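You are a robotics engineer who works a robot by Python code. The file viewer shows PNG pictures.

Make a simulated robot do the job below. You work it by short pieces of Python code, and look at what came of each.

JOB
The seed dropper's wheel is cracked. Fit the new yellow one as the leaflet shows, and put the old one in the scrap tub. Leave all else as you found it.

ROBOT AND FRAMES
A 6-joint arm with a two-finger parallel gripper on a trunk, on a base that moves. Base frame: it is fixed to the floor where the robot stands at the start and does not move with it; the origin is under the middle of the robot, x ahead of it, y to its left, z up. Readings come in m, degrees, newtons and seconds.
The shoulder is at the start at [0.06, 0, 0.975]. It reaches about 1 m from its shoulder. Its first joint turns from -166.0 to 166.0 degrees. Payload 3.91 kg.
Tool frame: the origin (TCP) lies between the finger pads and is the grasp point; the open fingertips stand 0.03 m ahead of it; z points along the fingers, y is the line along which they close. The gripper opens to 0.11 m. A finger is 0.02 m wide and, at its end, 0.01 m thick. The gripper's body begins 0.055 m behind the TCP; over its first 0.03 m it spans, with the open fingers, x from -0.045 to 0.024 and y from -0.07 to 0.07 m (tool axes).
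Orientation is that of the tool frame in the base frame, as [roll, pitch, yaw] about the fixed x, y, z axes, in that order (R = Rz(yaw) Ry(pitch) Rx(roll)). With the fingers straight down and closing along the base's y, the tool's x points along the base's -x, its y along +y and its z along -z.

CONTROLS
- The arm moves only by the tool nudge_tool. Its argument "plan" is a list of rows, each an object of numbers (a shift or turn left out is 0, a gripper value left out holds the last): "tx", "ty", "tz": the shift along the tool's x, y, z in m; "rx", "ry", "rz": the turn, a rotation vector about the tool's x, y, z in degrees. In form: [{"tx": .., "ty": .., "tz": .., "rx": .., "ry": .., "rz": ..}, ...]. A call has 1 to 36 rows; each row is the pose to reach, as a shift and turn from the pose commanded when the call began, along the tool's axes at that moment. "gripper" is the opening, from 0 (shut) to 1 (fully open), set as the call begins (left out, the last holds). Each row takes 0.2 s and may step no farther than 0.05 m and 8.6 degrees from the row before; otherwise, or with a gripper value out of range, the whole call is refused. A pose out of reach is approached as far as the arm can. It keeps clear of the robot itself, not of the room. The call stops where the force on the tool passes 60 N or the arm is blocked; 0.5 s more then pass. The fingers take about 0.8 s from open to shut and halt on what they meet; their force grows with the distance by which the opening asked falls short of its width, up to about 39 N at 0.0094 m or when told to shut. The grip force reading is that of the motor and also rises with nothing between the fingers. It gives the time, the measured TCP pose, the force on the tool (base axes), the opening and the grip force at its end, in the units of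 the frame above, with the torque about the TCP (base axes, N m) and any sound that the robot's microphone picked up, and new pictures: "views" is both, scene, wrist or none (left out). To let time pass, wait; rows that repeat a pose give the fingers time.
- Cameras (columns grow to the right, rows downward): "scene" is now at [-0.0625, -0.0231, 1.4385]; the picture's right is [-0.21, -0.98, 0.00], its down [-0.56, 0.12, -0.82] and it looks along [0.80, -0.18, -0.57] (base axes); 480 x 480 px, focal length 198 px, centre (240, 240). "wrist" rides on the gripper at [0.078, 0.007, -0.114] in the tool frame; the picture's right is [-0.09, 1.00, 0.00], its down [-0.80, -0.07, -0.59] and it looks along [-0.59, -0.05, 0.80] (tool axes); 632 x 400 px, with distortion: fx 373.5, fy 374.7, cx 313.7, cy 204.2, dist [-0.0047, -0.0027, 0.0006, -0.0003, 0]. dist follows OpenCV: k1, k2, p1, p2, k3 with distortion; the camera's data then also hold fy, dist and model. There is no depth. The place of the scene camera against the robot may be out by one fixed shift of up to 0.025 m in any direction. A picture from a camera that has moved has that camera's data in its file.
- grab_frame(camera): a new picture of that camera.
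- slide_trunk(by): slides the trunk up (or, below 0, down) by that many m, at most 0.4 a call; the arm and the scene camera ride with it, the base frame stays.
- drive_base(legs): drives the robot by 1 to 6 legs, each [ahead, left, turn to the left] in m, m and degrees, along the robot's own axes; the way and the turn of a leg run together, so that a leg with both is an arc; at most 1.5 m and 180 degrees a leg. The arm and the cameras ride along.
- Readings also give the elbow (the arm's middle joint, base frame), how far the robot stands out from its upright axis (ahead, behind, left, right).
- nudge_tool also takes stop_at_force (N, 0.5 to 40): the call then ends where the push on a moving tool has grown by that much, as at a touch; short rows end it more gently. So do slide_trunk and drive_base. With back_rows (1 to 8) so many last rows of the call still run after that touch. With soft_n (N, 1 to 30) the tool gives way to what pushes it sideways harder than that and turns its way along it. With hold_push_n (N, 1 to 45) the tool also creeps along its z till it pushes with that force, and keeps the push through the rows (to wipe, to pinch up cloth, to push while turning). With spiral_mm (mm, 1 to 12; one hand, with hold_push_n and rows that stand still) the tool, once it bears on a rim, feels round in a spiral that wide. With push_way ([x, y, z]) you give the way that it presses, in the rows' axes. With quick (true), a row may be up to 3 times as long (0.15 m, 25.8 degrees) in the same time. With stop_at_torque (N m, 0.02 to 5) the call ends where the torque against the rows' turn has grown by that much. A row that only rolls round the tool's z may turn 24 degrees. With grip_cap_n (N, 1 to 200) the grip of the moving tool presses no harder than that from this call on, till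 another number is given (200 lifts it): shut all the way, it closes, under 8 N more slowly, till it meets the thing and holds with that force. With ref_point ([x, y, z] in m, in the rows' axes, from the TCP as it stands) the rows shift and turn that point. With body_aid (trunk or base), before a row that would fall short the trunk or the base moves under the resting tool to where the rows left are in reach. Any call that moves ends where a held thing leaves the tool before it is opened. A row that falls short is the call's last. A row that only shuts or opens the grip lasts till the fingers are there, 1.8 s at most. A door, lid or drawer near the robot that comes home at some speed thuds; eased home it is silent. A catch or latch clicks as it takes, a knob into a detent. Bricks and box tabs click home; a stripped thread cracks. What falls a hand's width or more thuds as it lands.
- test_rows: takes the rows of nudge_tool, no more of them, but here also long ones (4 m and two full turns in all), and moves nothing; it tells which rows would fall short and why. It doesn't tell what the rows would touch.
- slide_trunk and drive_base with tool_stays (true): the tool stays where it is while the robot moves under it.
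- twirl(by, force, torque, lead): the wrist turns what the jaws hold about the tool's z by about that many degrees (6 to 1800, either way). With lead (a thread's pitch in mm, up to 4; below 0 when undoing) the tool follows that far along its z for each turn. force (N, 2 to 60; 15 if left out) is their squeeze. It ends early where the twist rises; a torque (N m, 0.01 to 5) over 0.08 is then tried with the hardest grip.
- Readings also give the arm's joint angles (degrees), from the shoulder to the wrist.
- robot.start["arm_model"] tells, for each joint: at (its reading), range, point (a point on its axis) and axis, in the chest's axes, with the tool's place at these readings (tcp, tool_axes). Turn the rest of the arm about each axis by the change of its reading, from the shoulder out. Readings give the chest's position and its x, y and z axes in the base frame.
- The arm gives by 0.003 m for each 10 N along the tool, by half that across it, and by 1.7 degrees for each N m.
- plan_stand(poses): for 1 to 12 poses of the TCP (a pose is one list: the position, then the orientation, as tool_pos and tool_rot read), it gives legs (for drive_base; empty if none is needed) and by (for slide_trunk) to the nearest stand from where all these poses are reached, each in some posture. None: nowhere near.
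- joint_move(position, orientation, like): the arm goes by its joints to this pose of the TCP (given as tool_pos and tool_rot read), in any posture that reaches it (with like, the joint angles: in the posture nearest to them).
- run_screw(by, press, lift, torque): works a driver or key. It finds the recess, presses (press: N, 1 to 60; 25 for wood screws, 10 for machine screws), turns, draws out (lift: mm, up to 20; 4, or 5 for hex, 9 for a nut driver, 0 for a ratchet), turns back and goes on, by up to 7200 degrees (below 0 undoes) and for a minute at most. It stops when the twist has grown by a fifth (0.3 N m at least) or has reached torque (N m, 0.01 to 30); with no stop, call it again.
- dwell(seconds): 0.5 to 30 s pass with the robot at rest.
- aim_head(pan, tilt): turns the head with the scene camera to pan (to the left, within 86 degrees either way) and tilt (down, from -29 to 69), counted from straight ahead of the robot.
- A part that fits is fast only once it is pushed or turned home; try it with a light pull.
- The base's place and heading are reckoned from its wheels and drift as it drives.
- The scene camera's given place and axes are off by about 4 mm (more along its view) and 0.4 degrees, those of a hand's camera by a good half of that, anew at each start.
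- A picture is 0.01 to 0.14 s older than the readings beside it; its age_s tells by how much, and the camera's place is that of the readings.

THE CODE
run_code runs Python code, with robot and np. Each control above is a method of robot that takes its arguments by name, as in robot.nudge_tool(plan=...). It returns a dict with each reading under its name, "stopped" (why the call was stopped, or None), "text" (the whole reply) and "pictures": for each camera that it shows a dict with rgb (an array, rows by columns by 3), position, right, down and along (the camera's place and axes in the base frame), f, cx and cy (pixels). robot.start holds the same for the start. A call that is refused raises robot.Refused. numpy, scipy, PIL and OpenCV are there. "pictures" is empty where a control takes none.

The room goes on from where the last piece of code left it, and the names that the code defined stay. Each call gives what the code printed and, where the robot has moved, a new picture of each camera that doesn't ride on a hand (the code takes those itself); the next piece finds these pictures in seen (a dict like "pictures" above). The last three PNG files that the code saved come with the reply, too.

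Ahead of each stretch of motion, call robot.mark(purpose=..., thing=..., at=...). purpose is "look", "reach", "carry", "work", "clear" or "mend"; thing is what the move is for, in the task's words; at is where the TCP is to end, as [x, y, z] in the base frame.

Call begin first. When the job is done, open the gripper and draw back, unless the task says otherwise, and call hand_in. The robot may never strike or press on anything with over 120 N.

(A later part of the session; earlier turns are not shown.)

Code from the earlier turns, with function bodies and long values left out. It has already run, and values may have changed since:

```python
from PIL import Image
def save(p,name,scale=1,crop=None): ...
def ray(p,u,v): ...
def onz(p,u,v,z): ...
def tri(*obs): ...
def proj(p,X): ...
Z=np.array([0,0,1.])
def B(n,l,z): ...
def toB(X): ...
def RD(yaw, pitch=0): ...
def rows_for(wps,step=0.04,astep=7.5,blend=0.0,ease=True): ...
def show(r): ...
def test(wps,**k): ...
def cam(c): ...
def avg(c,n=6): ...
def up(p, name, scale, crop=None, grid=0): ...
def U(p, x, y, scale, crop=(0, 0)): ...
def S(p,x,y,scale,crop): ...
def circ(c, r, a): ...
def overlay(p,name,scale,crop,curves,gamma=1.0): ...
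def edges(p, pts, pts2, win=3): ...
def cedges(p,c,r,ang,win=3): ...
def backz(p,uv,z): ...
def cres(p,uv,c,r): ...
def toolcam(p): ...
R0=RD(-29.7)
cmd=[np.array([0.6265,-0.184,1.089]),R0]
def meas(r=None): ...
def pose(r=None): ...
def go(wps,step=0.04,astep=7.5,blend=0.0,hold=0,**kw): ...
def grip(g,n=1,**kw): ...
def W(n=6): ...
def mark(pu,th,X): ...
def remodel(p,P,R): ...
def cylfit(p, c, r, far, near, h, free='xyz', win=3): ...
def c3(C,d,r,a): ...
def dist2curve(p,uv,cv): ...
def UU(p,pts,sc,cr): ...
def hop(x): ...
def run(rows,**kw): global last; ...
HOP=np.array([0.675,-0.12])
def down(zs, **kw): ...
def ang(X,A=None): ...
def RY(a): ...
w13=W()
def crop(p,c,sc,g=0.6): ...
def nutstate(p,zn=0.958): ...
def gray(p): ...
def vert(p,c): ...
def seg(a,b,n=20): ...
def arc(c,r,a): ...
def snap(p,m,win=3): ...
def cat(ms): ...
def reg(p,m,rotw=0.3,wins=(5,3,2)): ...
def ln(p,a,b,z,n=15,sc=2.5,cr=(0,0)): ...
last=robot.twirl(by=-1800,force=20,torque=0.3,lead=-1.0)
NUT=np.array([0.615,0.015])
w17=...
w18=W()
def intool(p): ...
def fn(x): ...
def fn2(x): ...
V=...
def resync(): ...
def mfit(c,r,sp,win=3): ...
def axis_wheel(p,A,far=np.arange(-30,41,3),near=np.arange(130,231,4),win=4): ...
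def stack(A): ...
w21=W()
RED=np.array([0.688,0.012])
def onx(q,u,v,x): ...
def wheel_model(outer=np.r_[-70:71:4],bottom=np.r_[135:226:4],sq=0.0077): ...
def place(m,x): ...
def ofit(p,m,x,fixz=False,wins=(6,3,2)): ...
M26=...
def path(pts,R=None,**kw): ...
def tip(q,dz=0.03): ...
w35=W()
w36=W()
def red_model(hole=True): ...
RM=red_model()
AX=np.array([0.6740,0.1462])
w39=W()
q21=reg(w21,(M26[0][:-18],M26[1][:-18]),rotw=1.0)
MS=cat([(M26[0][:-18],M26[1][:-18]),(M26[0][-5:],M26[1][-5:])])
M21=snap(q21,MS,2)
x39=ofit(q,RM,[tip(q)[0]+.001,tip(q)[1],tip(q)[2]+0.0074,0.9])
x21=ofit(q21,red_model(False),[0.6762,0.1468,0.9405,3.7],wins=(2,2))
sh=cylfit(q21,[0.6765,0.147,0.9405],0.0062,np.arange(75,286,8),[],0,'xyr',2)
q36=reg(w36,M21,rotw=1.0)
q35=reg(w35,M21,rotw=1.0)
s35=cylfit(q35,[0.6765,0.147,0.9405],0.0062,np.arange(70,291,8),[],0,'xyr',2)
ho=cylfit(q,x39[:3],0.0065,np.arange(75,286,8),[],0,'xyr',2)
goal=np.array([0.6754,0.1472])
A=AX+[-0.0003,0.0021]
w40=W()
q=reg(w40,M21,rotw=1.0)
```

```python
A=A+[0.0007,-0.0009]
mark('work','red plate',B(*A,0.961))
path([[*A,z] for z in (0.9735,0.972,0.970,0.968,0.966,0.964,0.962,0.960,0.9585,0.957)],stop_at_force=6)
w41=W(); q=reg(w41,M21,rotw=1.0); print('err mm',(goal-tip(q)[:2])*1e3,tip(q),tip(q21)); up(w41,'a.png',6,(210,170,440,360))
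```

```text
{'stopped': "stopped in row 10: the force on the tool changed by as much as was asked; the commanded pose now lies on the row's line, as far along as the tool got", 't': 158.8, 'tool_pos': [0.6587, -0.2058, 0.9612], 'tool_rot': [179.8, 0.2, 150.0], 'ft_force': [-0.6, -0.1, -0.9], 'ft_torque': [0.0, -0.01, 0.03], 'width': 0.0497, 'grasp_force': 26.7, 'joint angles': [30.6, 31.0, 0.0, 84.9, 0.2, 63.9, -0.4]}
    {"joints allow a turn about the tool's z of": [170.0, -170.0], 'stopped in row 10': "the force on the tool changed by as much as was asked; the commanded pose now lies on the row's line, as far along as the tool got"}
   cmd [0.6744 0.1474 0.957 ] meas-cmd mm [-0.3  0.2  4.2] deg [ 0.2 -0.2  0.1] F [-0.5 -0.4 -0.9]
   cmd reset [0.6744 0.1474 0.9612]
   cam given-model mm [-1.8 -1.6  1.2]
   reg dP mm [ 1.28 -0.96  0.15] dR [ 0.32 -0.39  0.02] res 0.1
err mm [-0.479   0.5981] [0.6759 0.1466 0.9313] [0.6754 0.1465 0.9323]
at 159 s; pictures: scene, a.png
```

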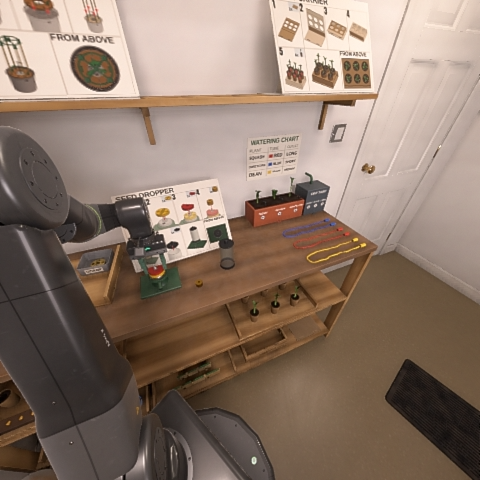

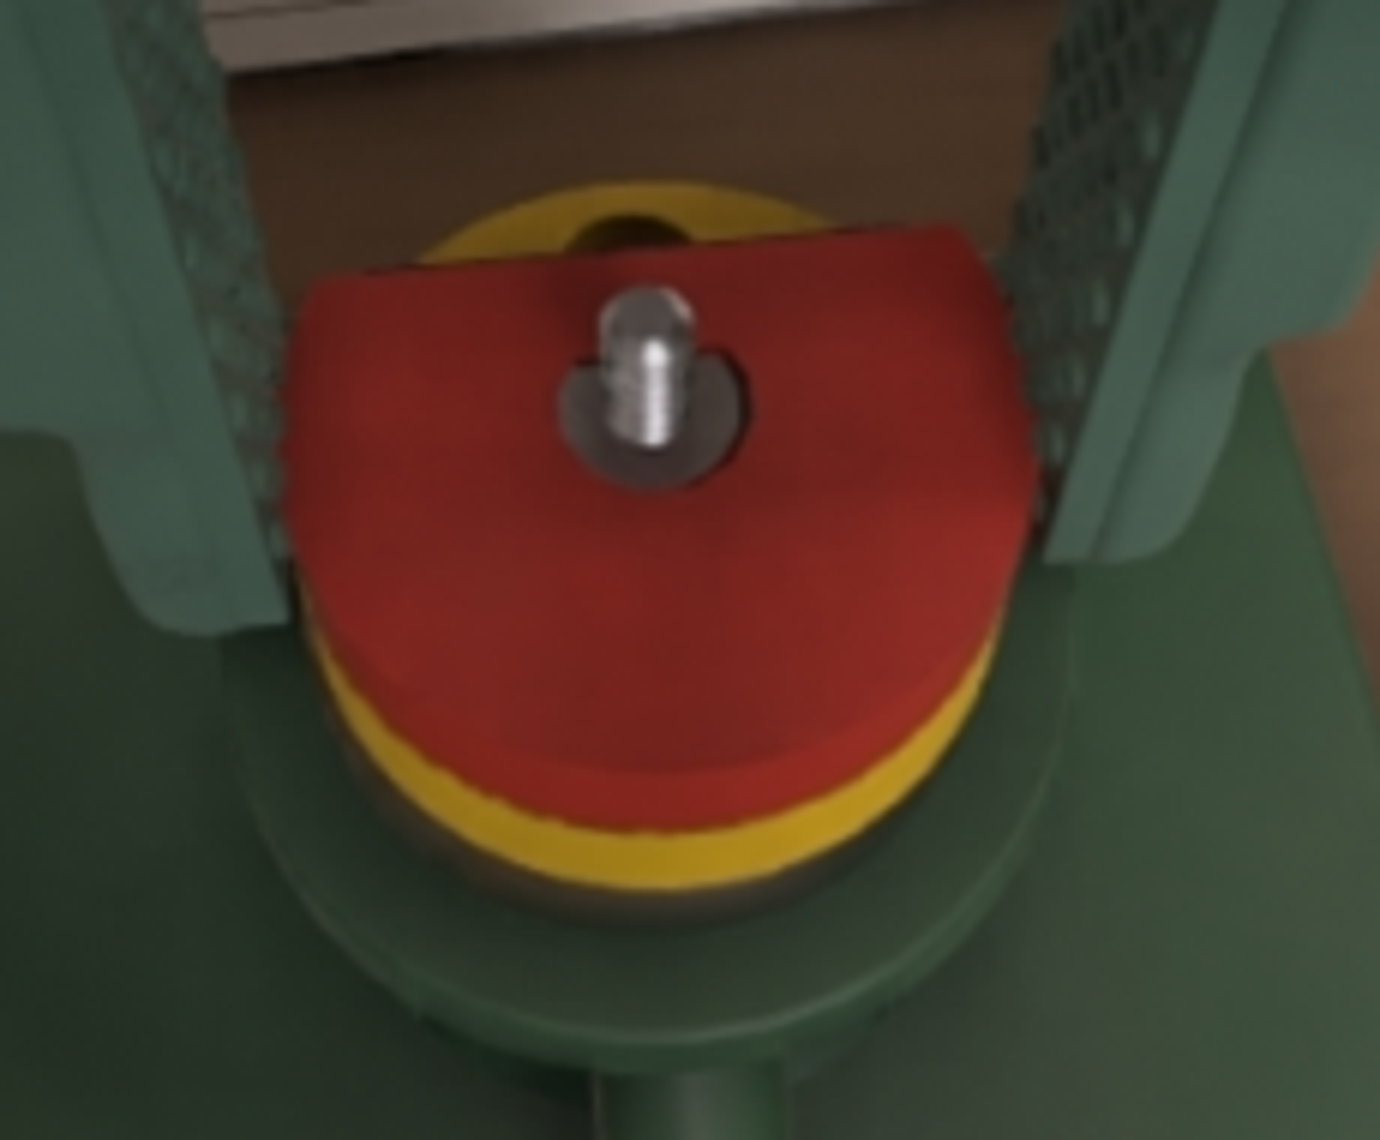

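```python
def nut_model():
    ms=[arc([0,0,0],0.0032,np.arange(0,360,15))]; r=0.0134
    vx=lambda a,z: B(r*np.cos(np.radians(a)),r*np.sin(np.radians(a)),z)
    for a in (-75,-45,-15,15,45,105,135,165,195,225):
        p0,p1=vx(a,0),vx(a+30,0); ms.append(seg(p0+(p1-p0)*.2,p0+(p1-p0)*.8,5))
    return cat(ms)
NM=nut_model()
mark('clear','red plate',B(*A,1.0))
grip(0.58,1)
w42=W()
mark('reach','brass nut',B(*NUT,0.893))
go([(B(*A,1.003),R0),(B(0.645,0.07,1.0),R0),(B(*NUT,0.95),R0),(B(*NUT,0.8935),R0)],step=0.028,blend=0.016)
w43=W(); x=ofit(w43,NM,[*NUT,0.875,0]); overlay(w43,'a.png',5,(190,170,460,360),[place(NM,x)[0]]); print(x[:3]-toB(cmd[0]))
```

```text
{'stopped': None, 't': 159.7, 'tool_pos': [0.6588, -0.2059, 0.9614], 'tool_rot': [179.8, 0.1, 150.0], 'ft_force': [0.6, -0.4, 0.3], 'ft_torque': [0.0, -0.01, 0.01], 'width': 0.064, 'grasp_force': 0.1, 'joint angles': [30.6, 31.0, 0.0, 84.8, 0.2, 64.0, -0.4]}
    {'mean force': [0.11, -0.03, -0.19], "joints allow a turn about the tool's z of": [170.0, -170.0]}
   cmd [0.6744 0.1474 0.9612] meas-cmd mm [-0.1  0.2  0.2] deg [ 0.2 -0.1  0.1] F [ 0.7 -0.1  0.3]
   cam given-model mm [-1.5 -1.7  1.5]
{'stopped': None, 't': 162.0, 'tool_pos': [0.5416, -0.2923, 0.892], 'tool_rot': [-179.9, 0.0, 150.5], 'ft_force': [-0.8, -0.7, -0.3], 'ft_torque': [0.0, 0.01, 0.02], 'width': 0.064, 'grasp_force': 0.1, 'joint angles': [47.4, 35.1, 0.0, 92.1, -0.1, 52.8, -17.7]}
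    {"joints allow a turn about the tool's z of": [190.0, -150.0]}
   cmd [0.615  0.015  0.8935] meas-cmd mm [ 0.3 -0.6 -1.5] deg [-0.1 -0.   0.2] F [-0.3 -1.  -0.3]
   cam given-model mm [-0.2 -2.1  1.4]
   fit [ 0.6117  0.0154  0.8788 -0.3425] res 0.09
[-0.0033  0.0004 -0.0147]
at 162 s; pictures: scene, a.png
```

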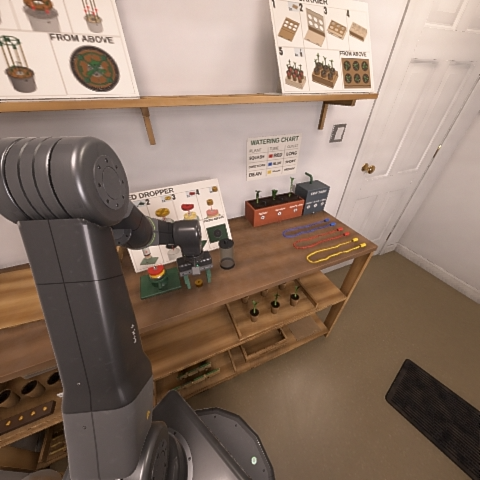

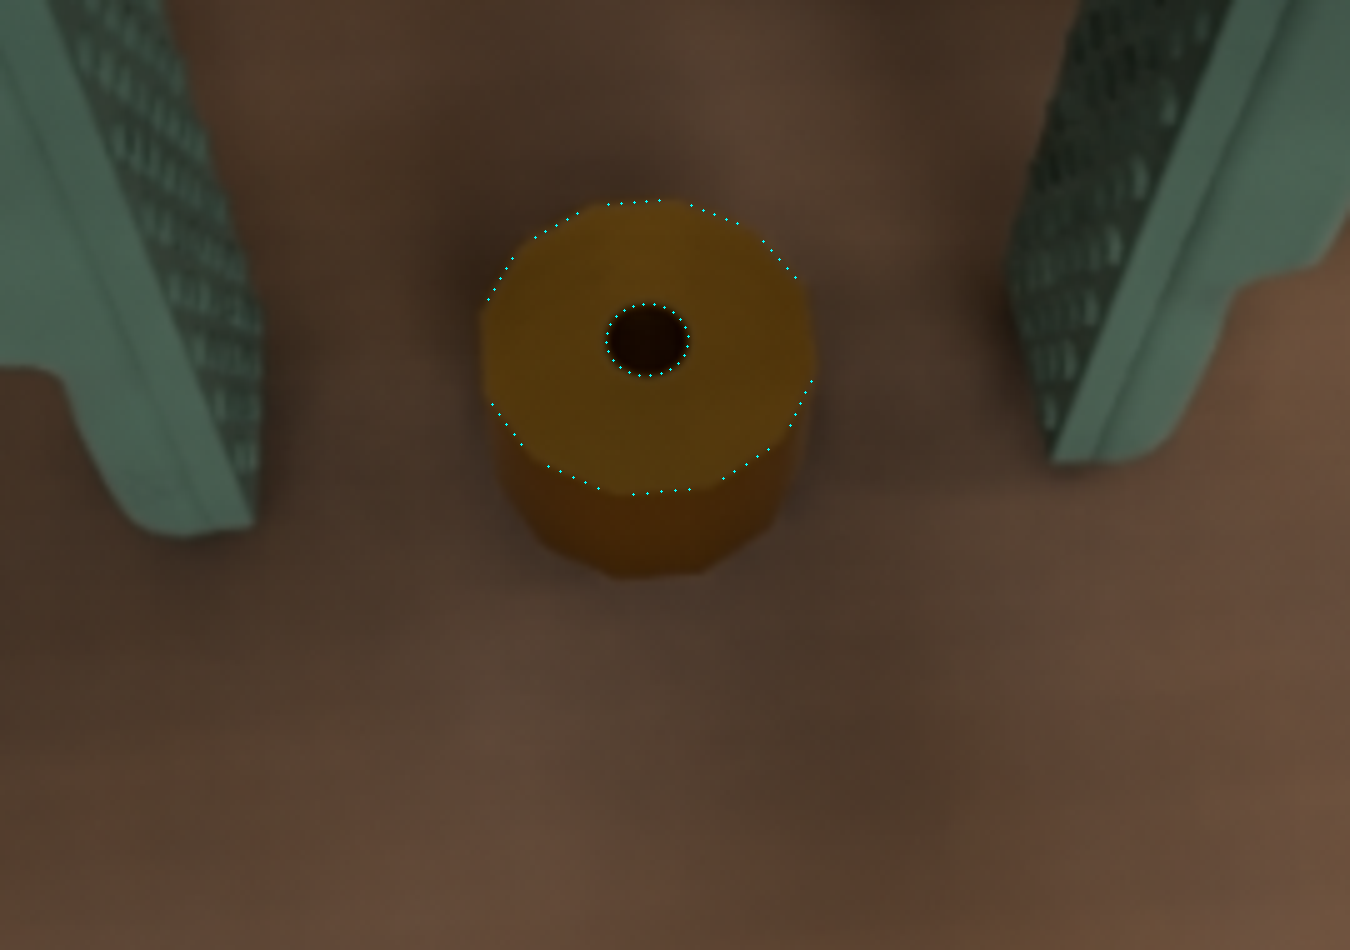

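```python
for nm,p in dict(w13=V['w13'],w14=V['w14'],w15=V['w15'],w17=remodel(w17,*w17['tool']),w18=remodel(w18,*w18['tool']),w43=w43).items():
    p=remodel(p,B(0,0,0),R0); print(nm); x=ofit(p,NM,[-0.001,0,-0.016,0],wins=(5,3,2))
    uv=proj(p,B(*x[:3]))[0]; print('     at -0.018:',toB(onz(p,*uv,-0.018)))
```

```text
w13
   fit [-0.      0.0008 -0.0152  0.7071] res 0.1
     at -0.018: [ 0.0017  0.0007 -0.018 ]
w14
   fit [-0.0005 -0.0002 -0.0171  1.0371] res 0.11
     at -0.018: [ 0.     -0.0002 -0.018 ]
w15
   fit [-0.0013  0.0003 -0.0154  0.1934] res 0.11
     at -0.018: [ 0.0003  0.0001 -0.018 ]
w17
   fit [-0.0012  0.0003 -0.0155  0.385 ] res 0.09
     at -0.018: [ 0.0002  0.0001 -0.018 ]
w18
   fit [-0.0021  0.0007 -0.0153 -0.3654] res 0.1
     at -0.018: [-0.0005  0.0006 -0.018 ]
w43
   fit [-0.0033  0.0004 -0.0146 -0.3224] res 0.09
     at -0.018: [-0.0013  0.0002 -0.018 ]
at 162 s; pictures: none, as the robot has not moved
```

```python
NUT2=NUT+[-0.0015,0.0002]
go([(B(*NUT2,0.8937),R0)],hold=5,gripper=0.0,grip_cap_n=25)
w44=W(); x=ofit(remodel(w44,B(0,0,0),R0),NM,[-0.001,0,-0.016,0])
AX=np.array([0.6748,0.1475])
mark('carry','brass nut',B(*AX,0.979))
if 0.024<last['width']<0.028:
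    go([(B(*NUT2,0.95),R0),(B(0.645,0.075,1.005),R0),(B(*AX,1.003),R0),(B(*AX,0.990),R0)],step=0.028,blend=0.012)
w45=W(); q=reg(w45,M21,rotw=1.0); print(tip(q))
p=remodel(w45,B(0,0,0),R0); x=ofit(p,NM,[-0.001,0,-0.016,0]); uv=proj(p,B(*x[:3]))[0]; noff=toB(onz(p,*uv,-0.018)); print('nut off',noff)
overlay(q,'a.png',2.5,(0,100,632,400),[M21[0]],0.7); up(w45,'b.png',6,(210,170,440,360))
# where was the hand when the nut sat on the stud?
for k in ('w13','w14'):
    qq=reg(V[k],M21,rotw=1.0); pp=remodel(qq,B(0,0,0),R0); x=ofit(pp,NM,[-0.001,0,-0.016,0]); uv=proj(pp,B(*x[:3]))[0]; print(k,tip(qq),toB(onz(qq,*uv,0.957+(k=='w14')*0.001)))
```

```text
{'stopped': None, 't': 163.7, 'tool_pos': [0.5398, -0.291, 0.8932], 'tool_rot': [180.0, 0.0, 150.5], 'ft_force': [0.6, -0.3, -0.1], 'ft_torque': [0.0, 0.02, -0.01], 'width': 0.0259, 'grasp_force': 15.2, 'joint angles': [47.5, 34.8, 0.0, 92.4, 0.0, 52.8, -17.8]}
    {'mean force': [-0.13, 0.05, 0.15], "joints allow a turn about the tool's z of": [190.0, -150.0]}
   cmd [0.6135 0.0152 0.8937] meas-cmd mm [-0.4 -0.5 -0.5] deg [0.  0.  0.2] F [ 0.7  0.  -0.1]
   cam given-model mm [-0.3 -2.   1.2]
   fit [-0.0014  0.0003 -0.0145 -0.0393] res 0.08
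{'stopped': None, 't': 166.2, 'tool_pos': [0.6587, -0.2071, 0.9904], 'tool_rot': [180.0, 0.0, 150.5], 'ft_force': [0.1, 0.2, -0.6], 'ft_torque': [0.01, -0.01, 0.01], 'width': 0.0258, 'grasp_force': 23.5, 'joint angles': [30.4, 29.2, 0.0, 82.5, 0.0, 68.3, -0.7]}
    {"joints allow a turn about the tool's z of": [170.0, -170.0]}
   cmd [0.6748 0.1475 0.99  ] meas-cmd mm [-0.  -1.   0.4] deg [0.  0.  0.2] F [-0.   0.2 -0.6]
   cam given-model mm [-0.8 -0.7  1.3]
   reg dP mm [ 1.15 -0.63  0.1 ] dR [ 0.12 -0.4   0.17] res 0.15
[0.6762 0.1469 0.9601]
   fit [-0.0012  0.0002 -0.0149  0.7273] res 0.1
nut off [ 0.0007  0.0001 -0.018 ]
   reg dP mm [ 2.08 -0.35 -0.34] dR [ 0.19 -0.35  0.07] res 0.17
   fit [-0.      0.0008 -0.0152  0.7072] res 0.1
w13 [0.6752 0.1469 0.9436] [0.6761 0.1474 0.957 ]
   reg dP mm [ 1.17 -0.64  0.67] dR [ 0.38 -0.6  -0.07] res 0.18
   fit [-0.0005 -0.0002 -0.0171  1.0217] res 0.11
w14 [0.6757 0.1475 0.9467] [0.6759 0.1469 0.958 ]
at 166 s; pictures: scene, a.png, b.png
```

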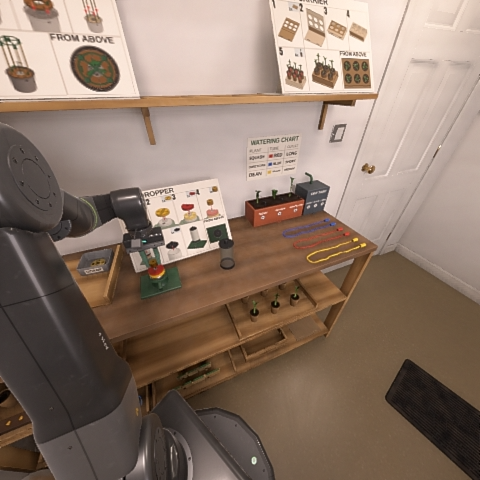

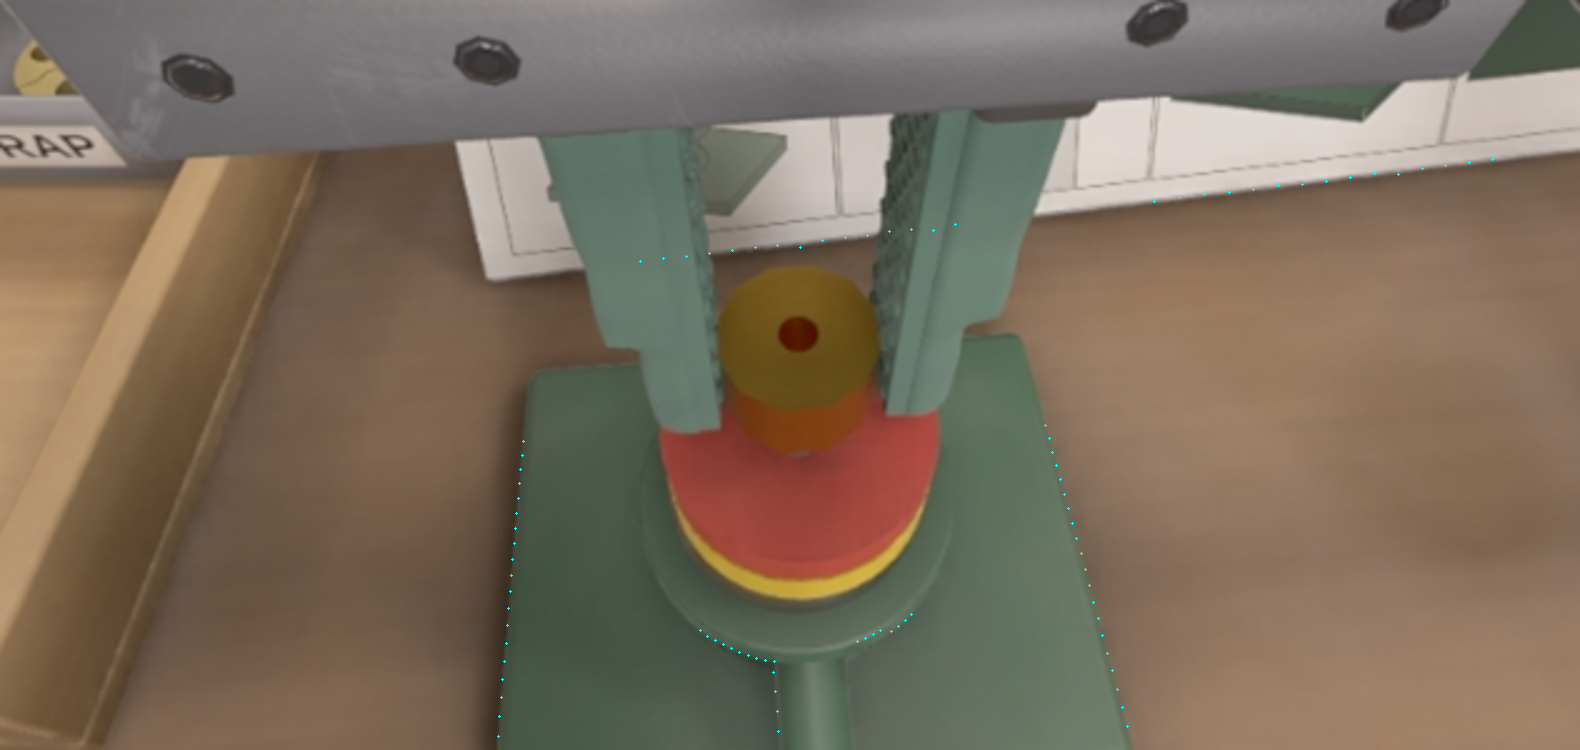

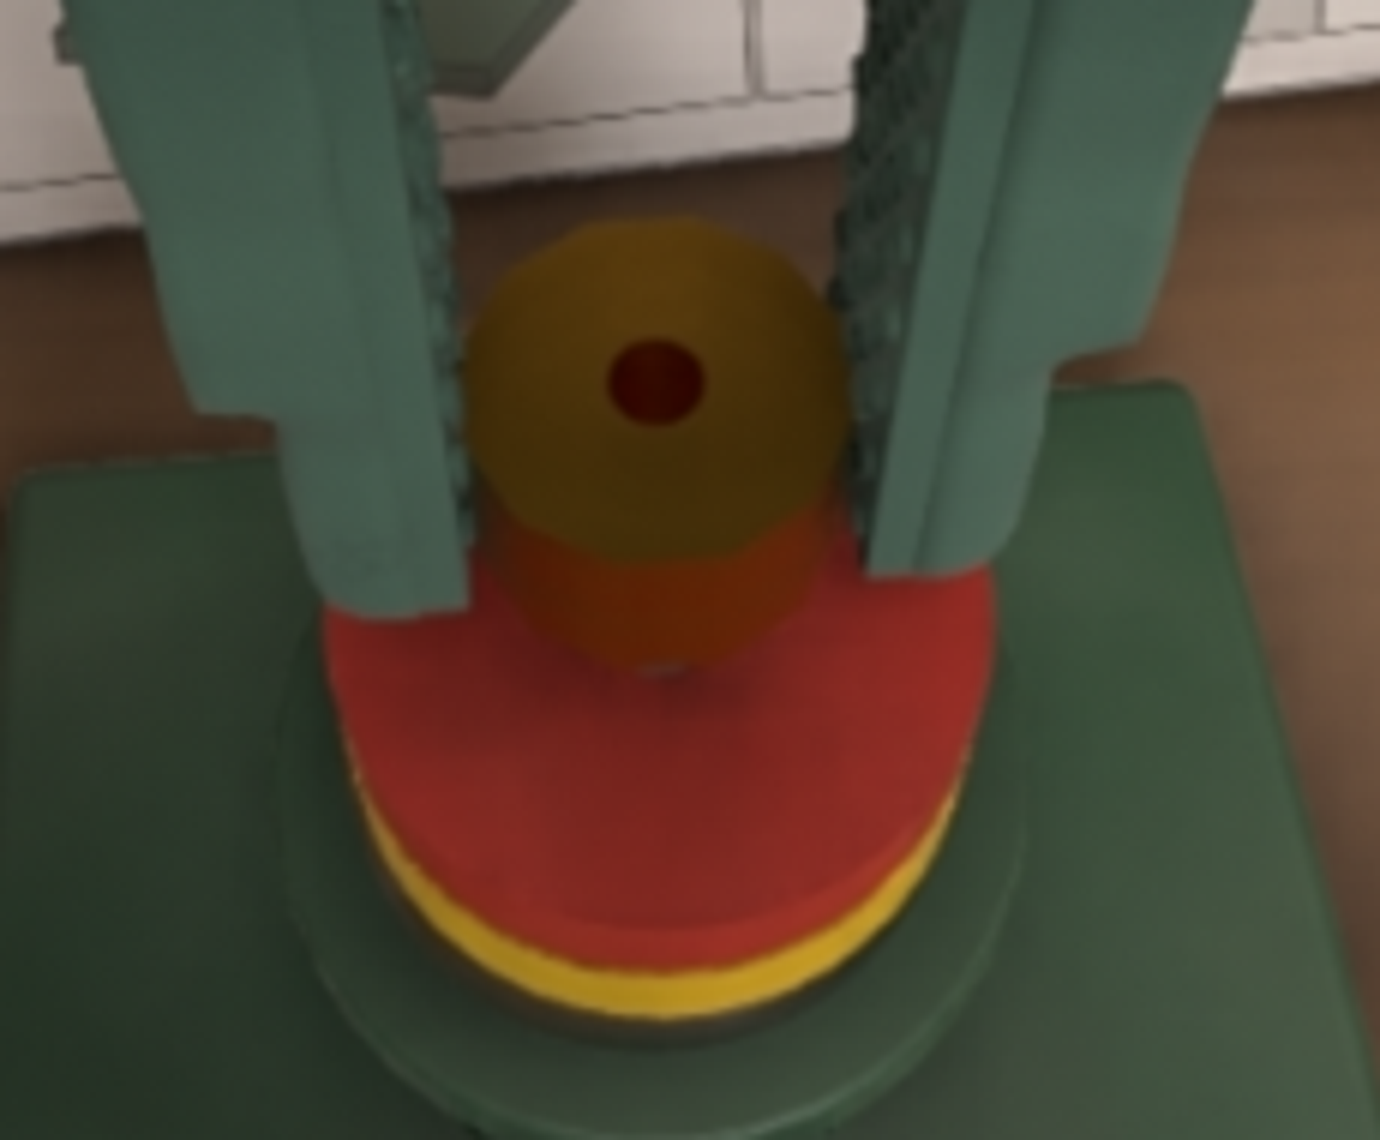

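```python
A=AX+[-0.0006,0.0001]
path([[*A,z] for z in (0.988,0.986,0.984,0.982,0.980,0.978,0.9765,0.975,0.9735)],stop_at_force=4)
w46=W(); q=reg(w46,M21,rotw=1.0); print(tip(q)); up(w46,'b.png',6,(210,170,440,360))
x=ofit(remodel(w46,B(0,0,0),R0),NM,[-0.001,0,-0.016,0])
```

```text
{'stopped': "stopped in row 5: the force on the tool changed by as much as was asked; the commanded pose now lies on the row's line, as far along as the tool got", 't': 167.7, 'tool_pos': [0.6575, -0.2057, 0.9839], 'tool_rot': [180.0, 0.0, 150.5], 'ft_force': [0.7, -1.4, 0.8], 'ft_torque': [-0.02, -0.01, 0.0], 'width': 0.0258, 'grasp_force': 23.1, 'joint angles': [30.4, 29.3, 0.0, 83.2, 0.0, 67.4, -0.7]}
    {"joints allow a turn about the tool's z of": [170.0, -170.0], 'stopped in row 5': "the force on the tool changed by as much as was asked; the commanded pose now lies on the row's line, as far along as the tool got"}
   cmd [0.6742 0.1476 0.9735] meas-cmd mm [-1.2 -0.5 10.4] deg [0.  0.  0.2] F [ 1.3 -0.9  0.8]
   cmd reset [0.6742 0.1476 0.9838]
   cam given-model mm [-0.6 -1.3  1.2]
   reg dP mm [ 0.77 -0.48  0.62] dR [ 0.13 -0.36  0.19] res 0.17
[0.6752 0.1472 0.9545]
   fit [-0.0012  0.0002 -0.0149  0.0041] res 0.1
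at 168 s; pictures: scene, b.png
```

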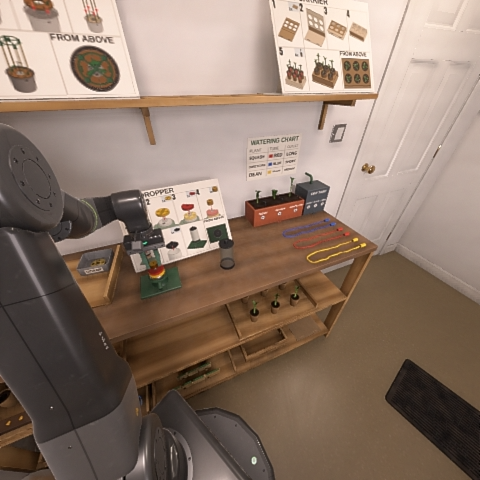

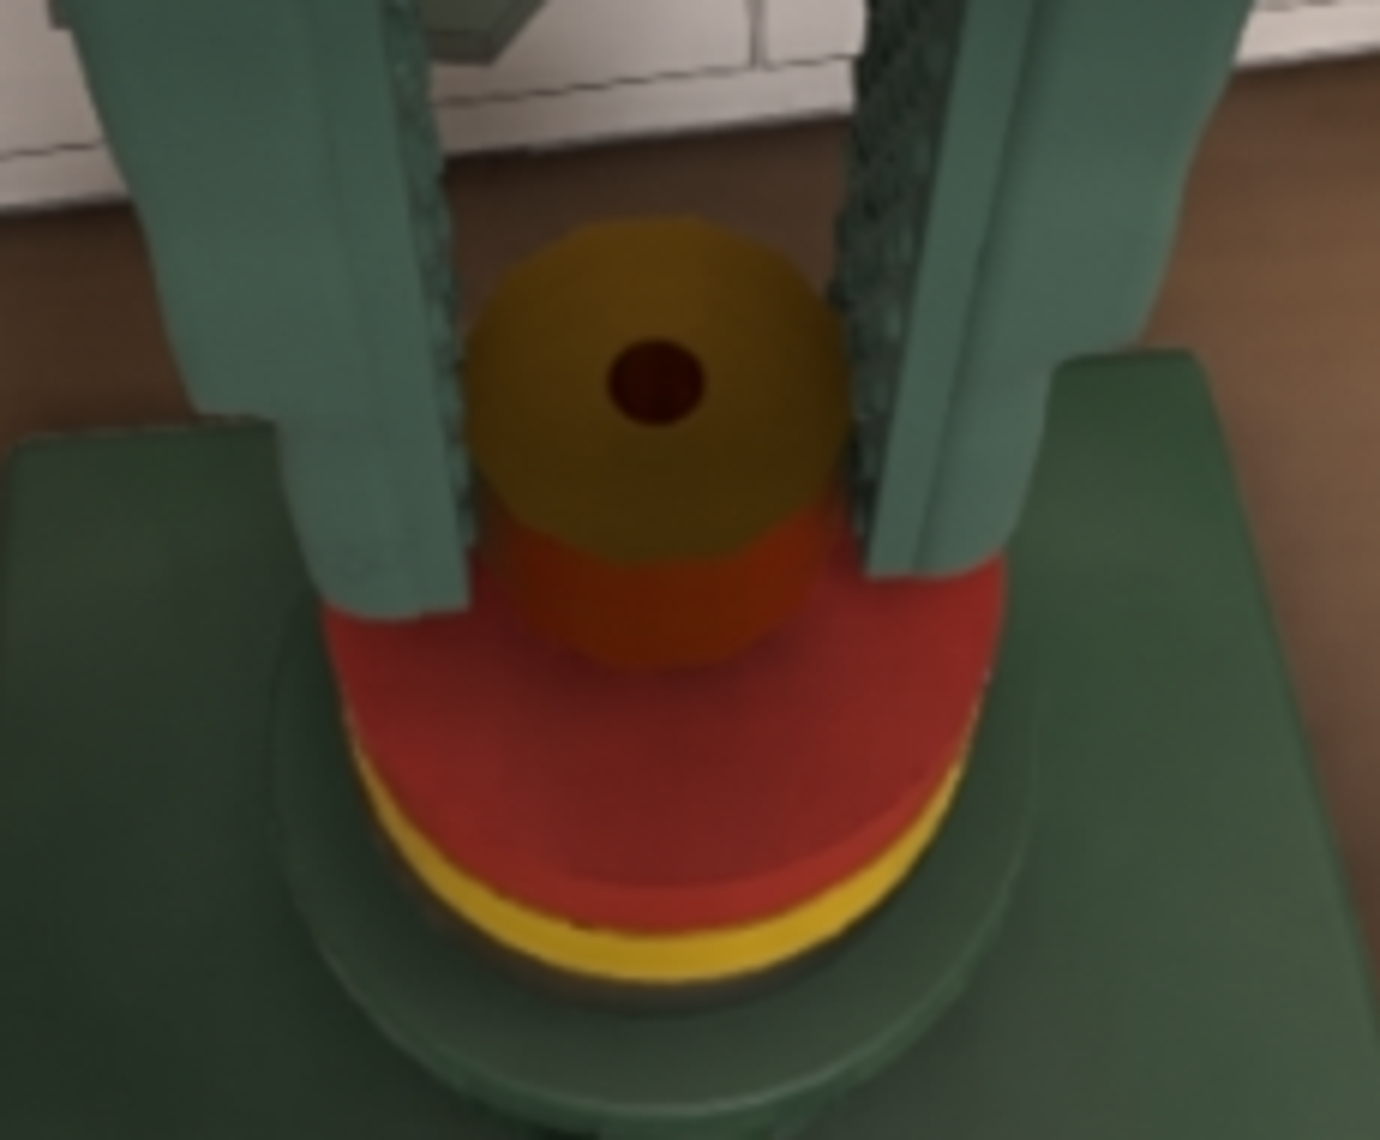

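```python
A=A+[0.0005,0.0]
path([[*A,z] for z in (0.984,0.9825,0.981,0.9795,0.978,0.9765,0.975,0.9735)],stop_at_force=5)
w47=W(); q=reg(w47,M21,rotw=1.0); print(tip(q)); up(w47,'b.png',6,(210,170,440,360))
x=ofit(remodel(w47,B(0,0,0),R0),NM,[-0.001,0,-0.016,0])
```

```text
{'stopped': "stopped in row 7: the force on the tool changed by as much as was asked; the commanded pose now lies on the row's line, as far along as the tool got", 't': 169.7, 'tool_pos': [0.6586, -0.2062, 0.9772], 'tool_rot': [-179.9, 0.2, 150.5], 'ft_force': [1.4, -2.0, 0.1], 'ft_torque': [0.01, -0.04, 0.05], 'width': 0.0258, 'grasp_force': 22.4, 'joint angles': [30.4, 29.8, 0.0, 83.7, -0.1, 66.2, -0.7]}
    {"joints allow a turn about the tool's z of": [170.0, -170.0], 'stopped in row 7': "the force on the tool changed by as much as was asked; the commanded pose now lies on the row's line, as far along as the tool got"}
   cmd [0.6747 0.1476 0.9735] meas-cmd mm [-0.5 -0.4  3.7] deg [-0.1 -0.2  0.2] F [ 2.2 -1.   0.1]
   cmd reset [0.6747 0.1476 0.9772]
   cam given-model mm [-0.2 -1.5  1.3]
   reg dP mm [ 1.62 -0.5   0.39] dR [ 0.07 -0.35  0.26] res 0.14
[0.6765 0.1471 0.9476]
   fit [-0.0011  0.0002 -0.015  -0.0332] res 0.1
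at 170 s; pictures: scene, b.png
```

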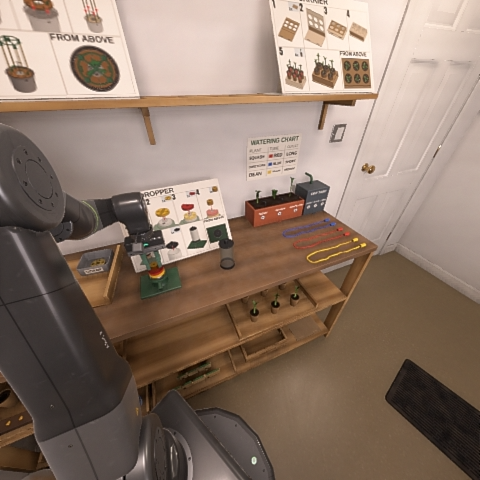

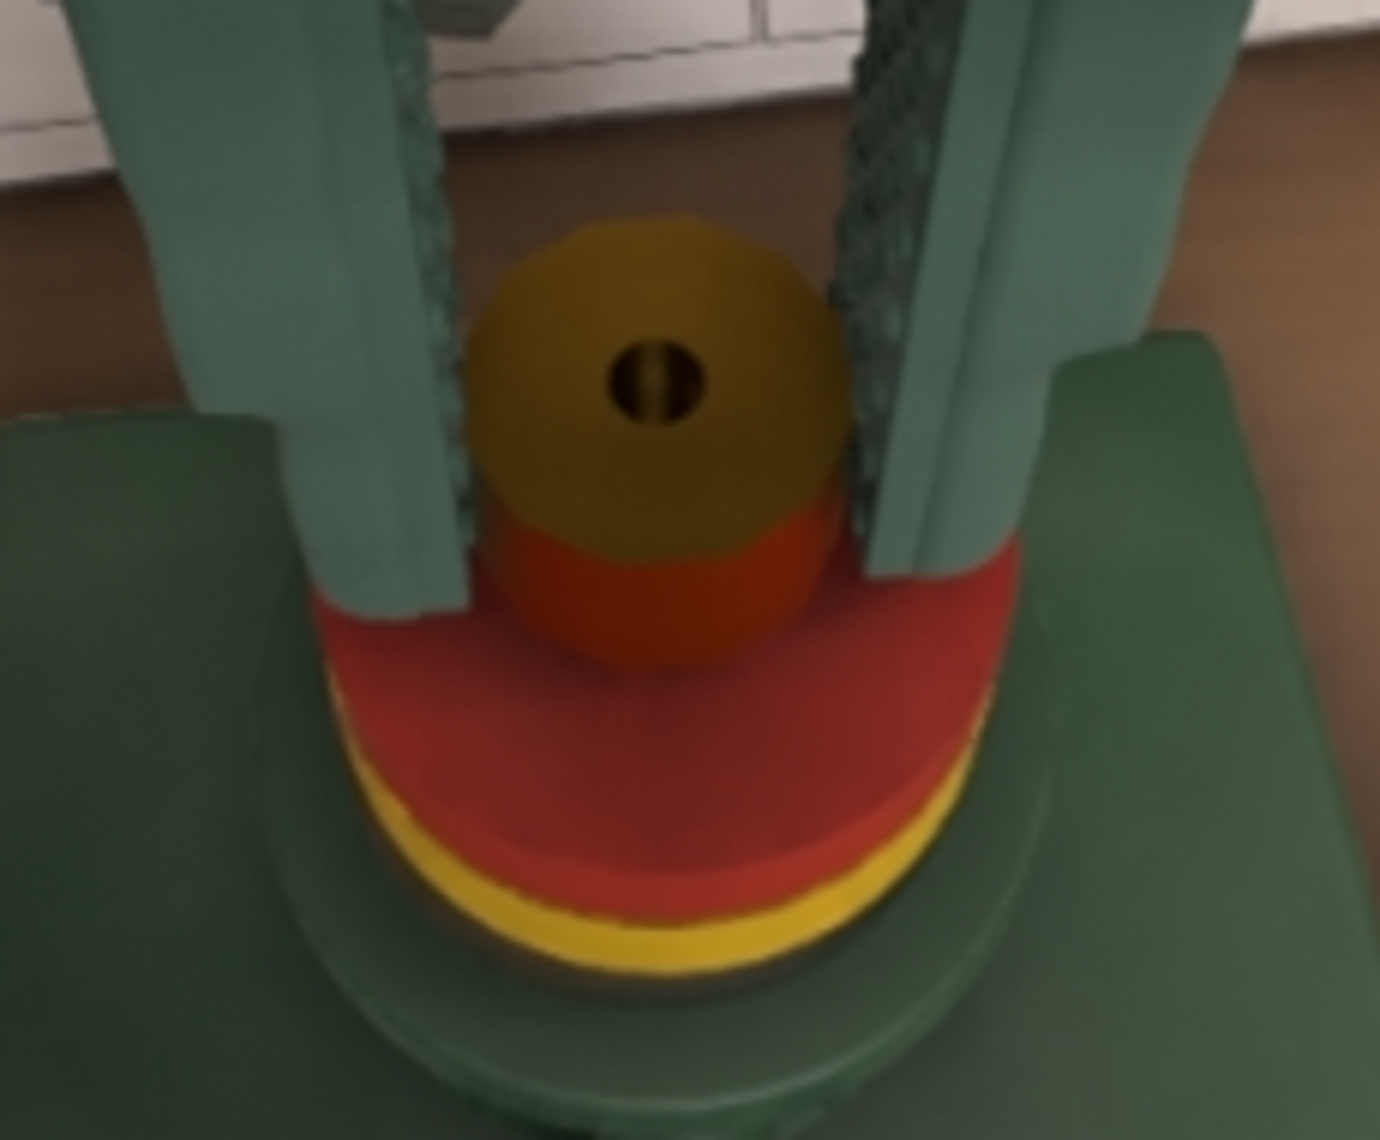

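```python
mark('work','brass nut',B(*A,0.973))
last=robot.twirl(by=1800,force=20,torque=0.3,lead=1.0); show(last)
Pm=resync(); print(toB(Pm),toB(cmd[0]),(cmd[1]*R0.inv()).as_rotvec(degrees=True)); cmd[0][2]=Pm[2]
w48=W(); up(w48,'a.png',2.5); up(w48,'b.png',7,(230,190,420,360))
```

```text
{'stopped': 'the twist at the wrist rose to the torque asked for', 't': 238.2, 'tool_pos': [0.66, -0.207, 0.9741], 'tool_rot': [179.9, -0.3, 150.7], 'ft_force': [0.2, 0.6, -0.4], 'ft_torque': [0.0, -0.01, -0.03], 'width': 0.0402, 'grasp_force': 0.1, 'joint angles': [30.4, 30.4, 0.0, 83.5, 0.0, 66.3, -0.9]}
    {'mean force': [-0.44, -0.1, -0.44], 'fingers rolled': 1438.0, 'strokes': 12}
[0.6758 0.1463 0.9738] [0.6747 0.1476 0.9772] [-0.  0. -0.]
   cam given-model mm [ 0.1 -3.   1. ]
at 238 s; pictures: scene, a.png, b.png
```

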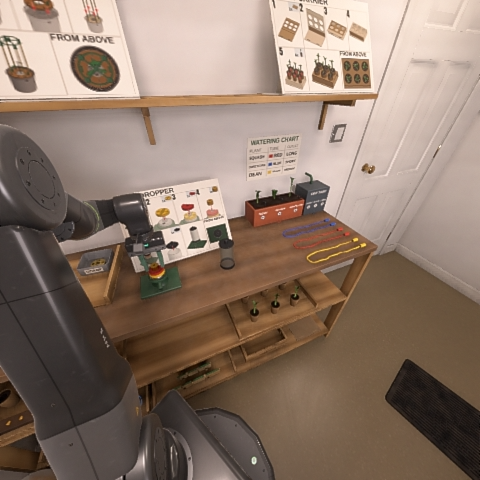

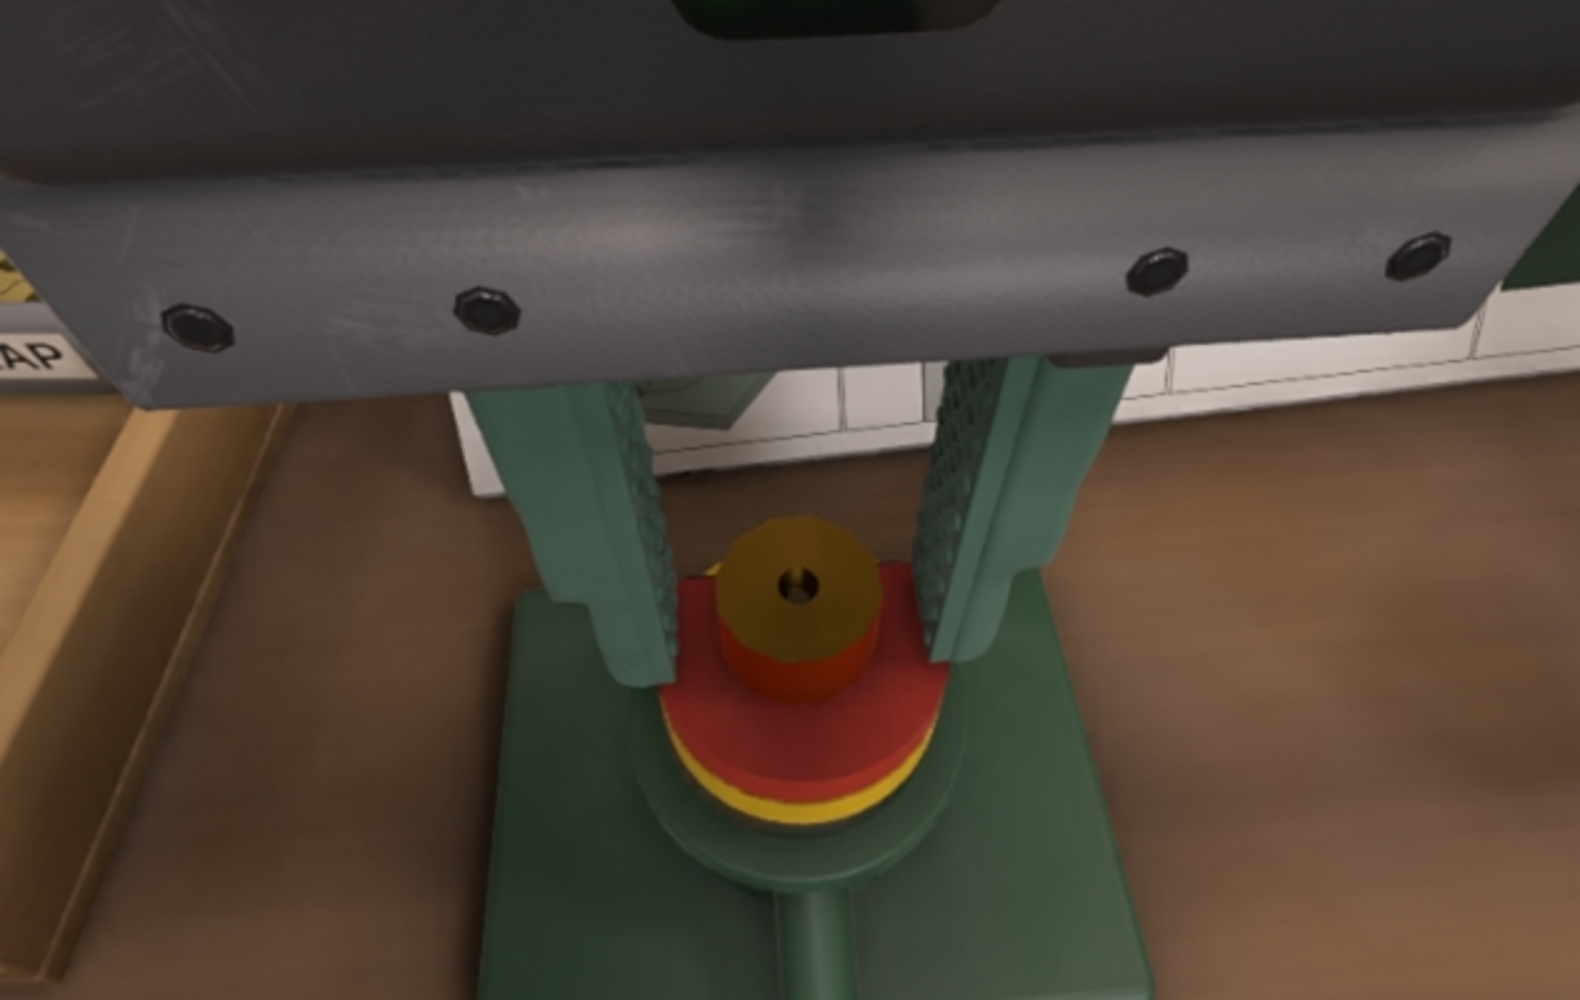

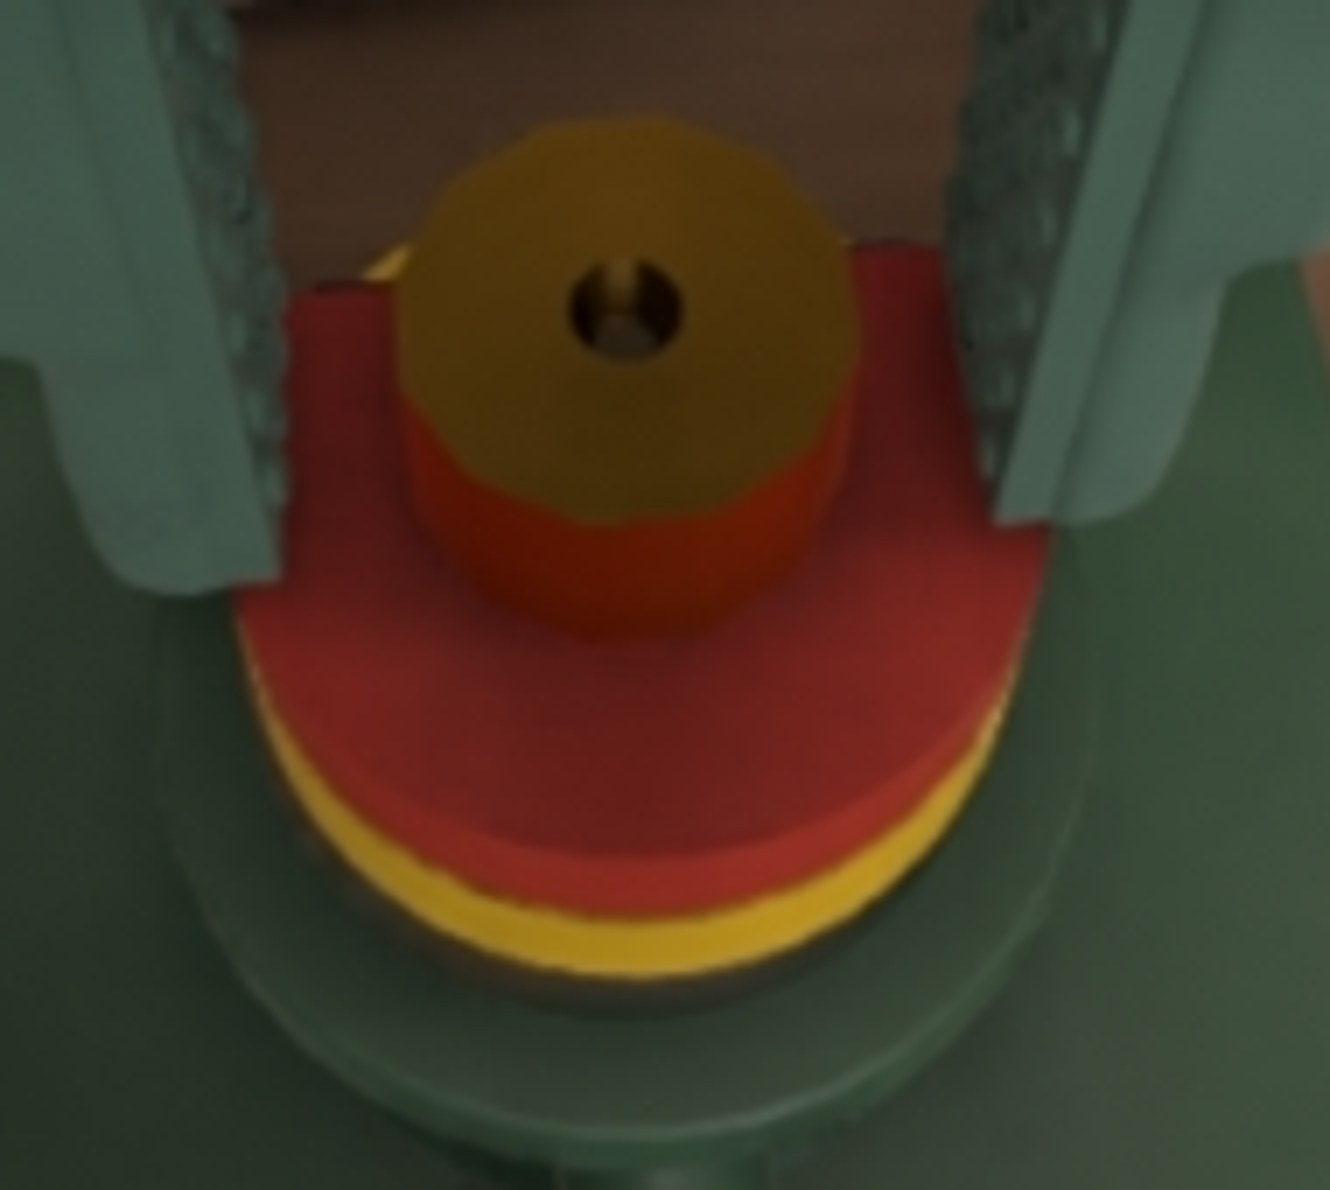

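```python
q=reg(w48,M21,rotw=1.0); print(tip(q))
Image.fromarray(np.hstack([crop(w13,(303,216,333,246),18),crop(w48,(304,219,334,249),18)])).save('a.png')
cmd[0]=B(0.6752,0.1468,0.9738)
P,R=pose()
mark('reach','hopper with its lid',B(*HOP,1.005))
go([(P+0.035*Z,R0),(B(0.675,0.08,1.045),R0),(B(HOP[0],HOP[1]+0.03,1.048),R0),(B(*HOP,1.035),R0)],step=0.035,blend=0.016)
w49=W(); up(w49,'b.png',2.5)
```

```text
reg dP mm [ 1.89 -0.54 -0.11] dR [0.18 0.04 0.3 ] res 0.11
[0.6766 0.1471 0.9437]
{'stopped': None, 't': 240.7, 'tool_pos': [0.5257, -0.4383, 1.0361], 'tool_rot': [179.9, -0.3, 150.8], 'ft_force': [-0.3, -0.2, -0.1], 'ft_torque': [-0.02, -0.03, -0.01], 'width': 0.0402, 'grasp_force': 0.0, 'joint angles': [58.4, 39.2, 0.0, 58.5, -0.1, 82.6, -28.9]}
    {"joints allow a turn about the tool's z of": [200.0, -140.0]}
   cmd [ 0.675 -0.12   1.035] meas-cmd mm [-1.2 -0.3  1.1] deg [0.1 0.3 0.5] F [-0.2 -0.3 -0.1]
   cam given-model mm [-1.3 -2.4  2.7]
at 241 s; pictures: scene, a.png, b.png
```

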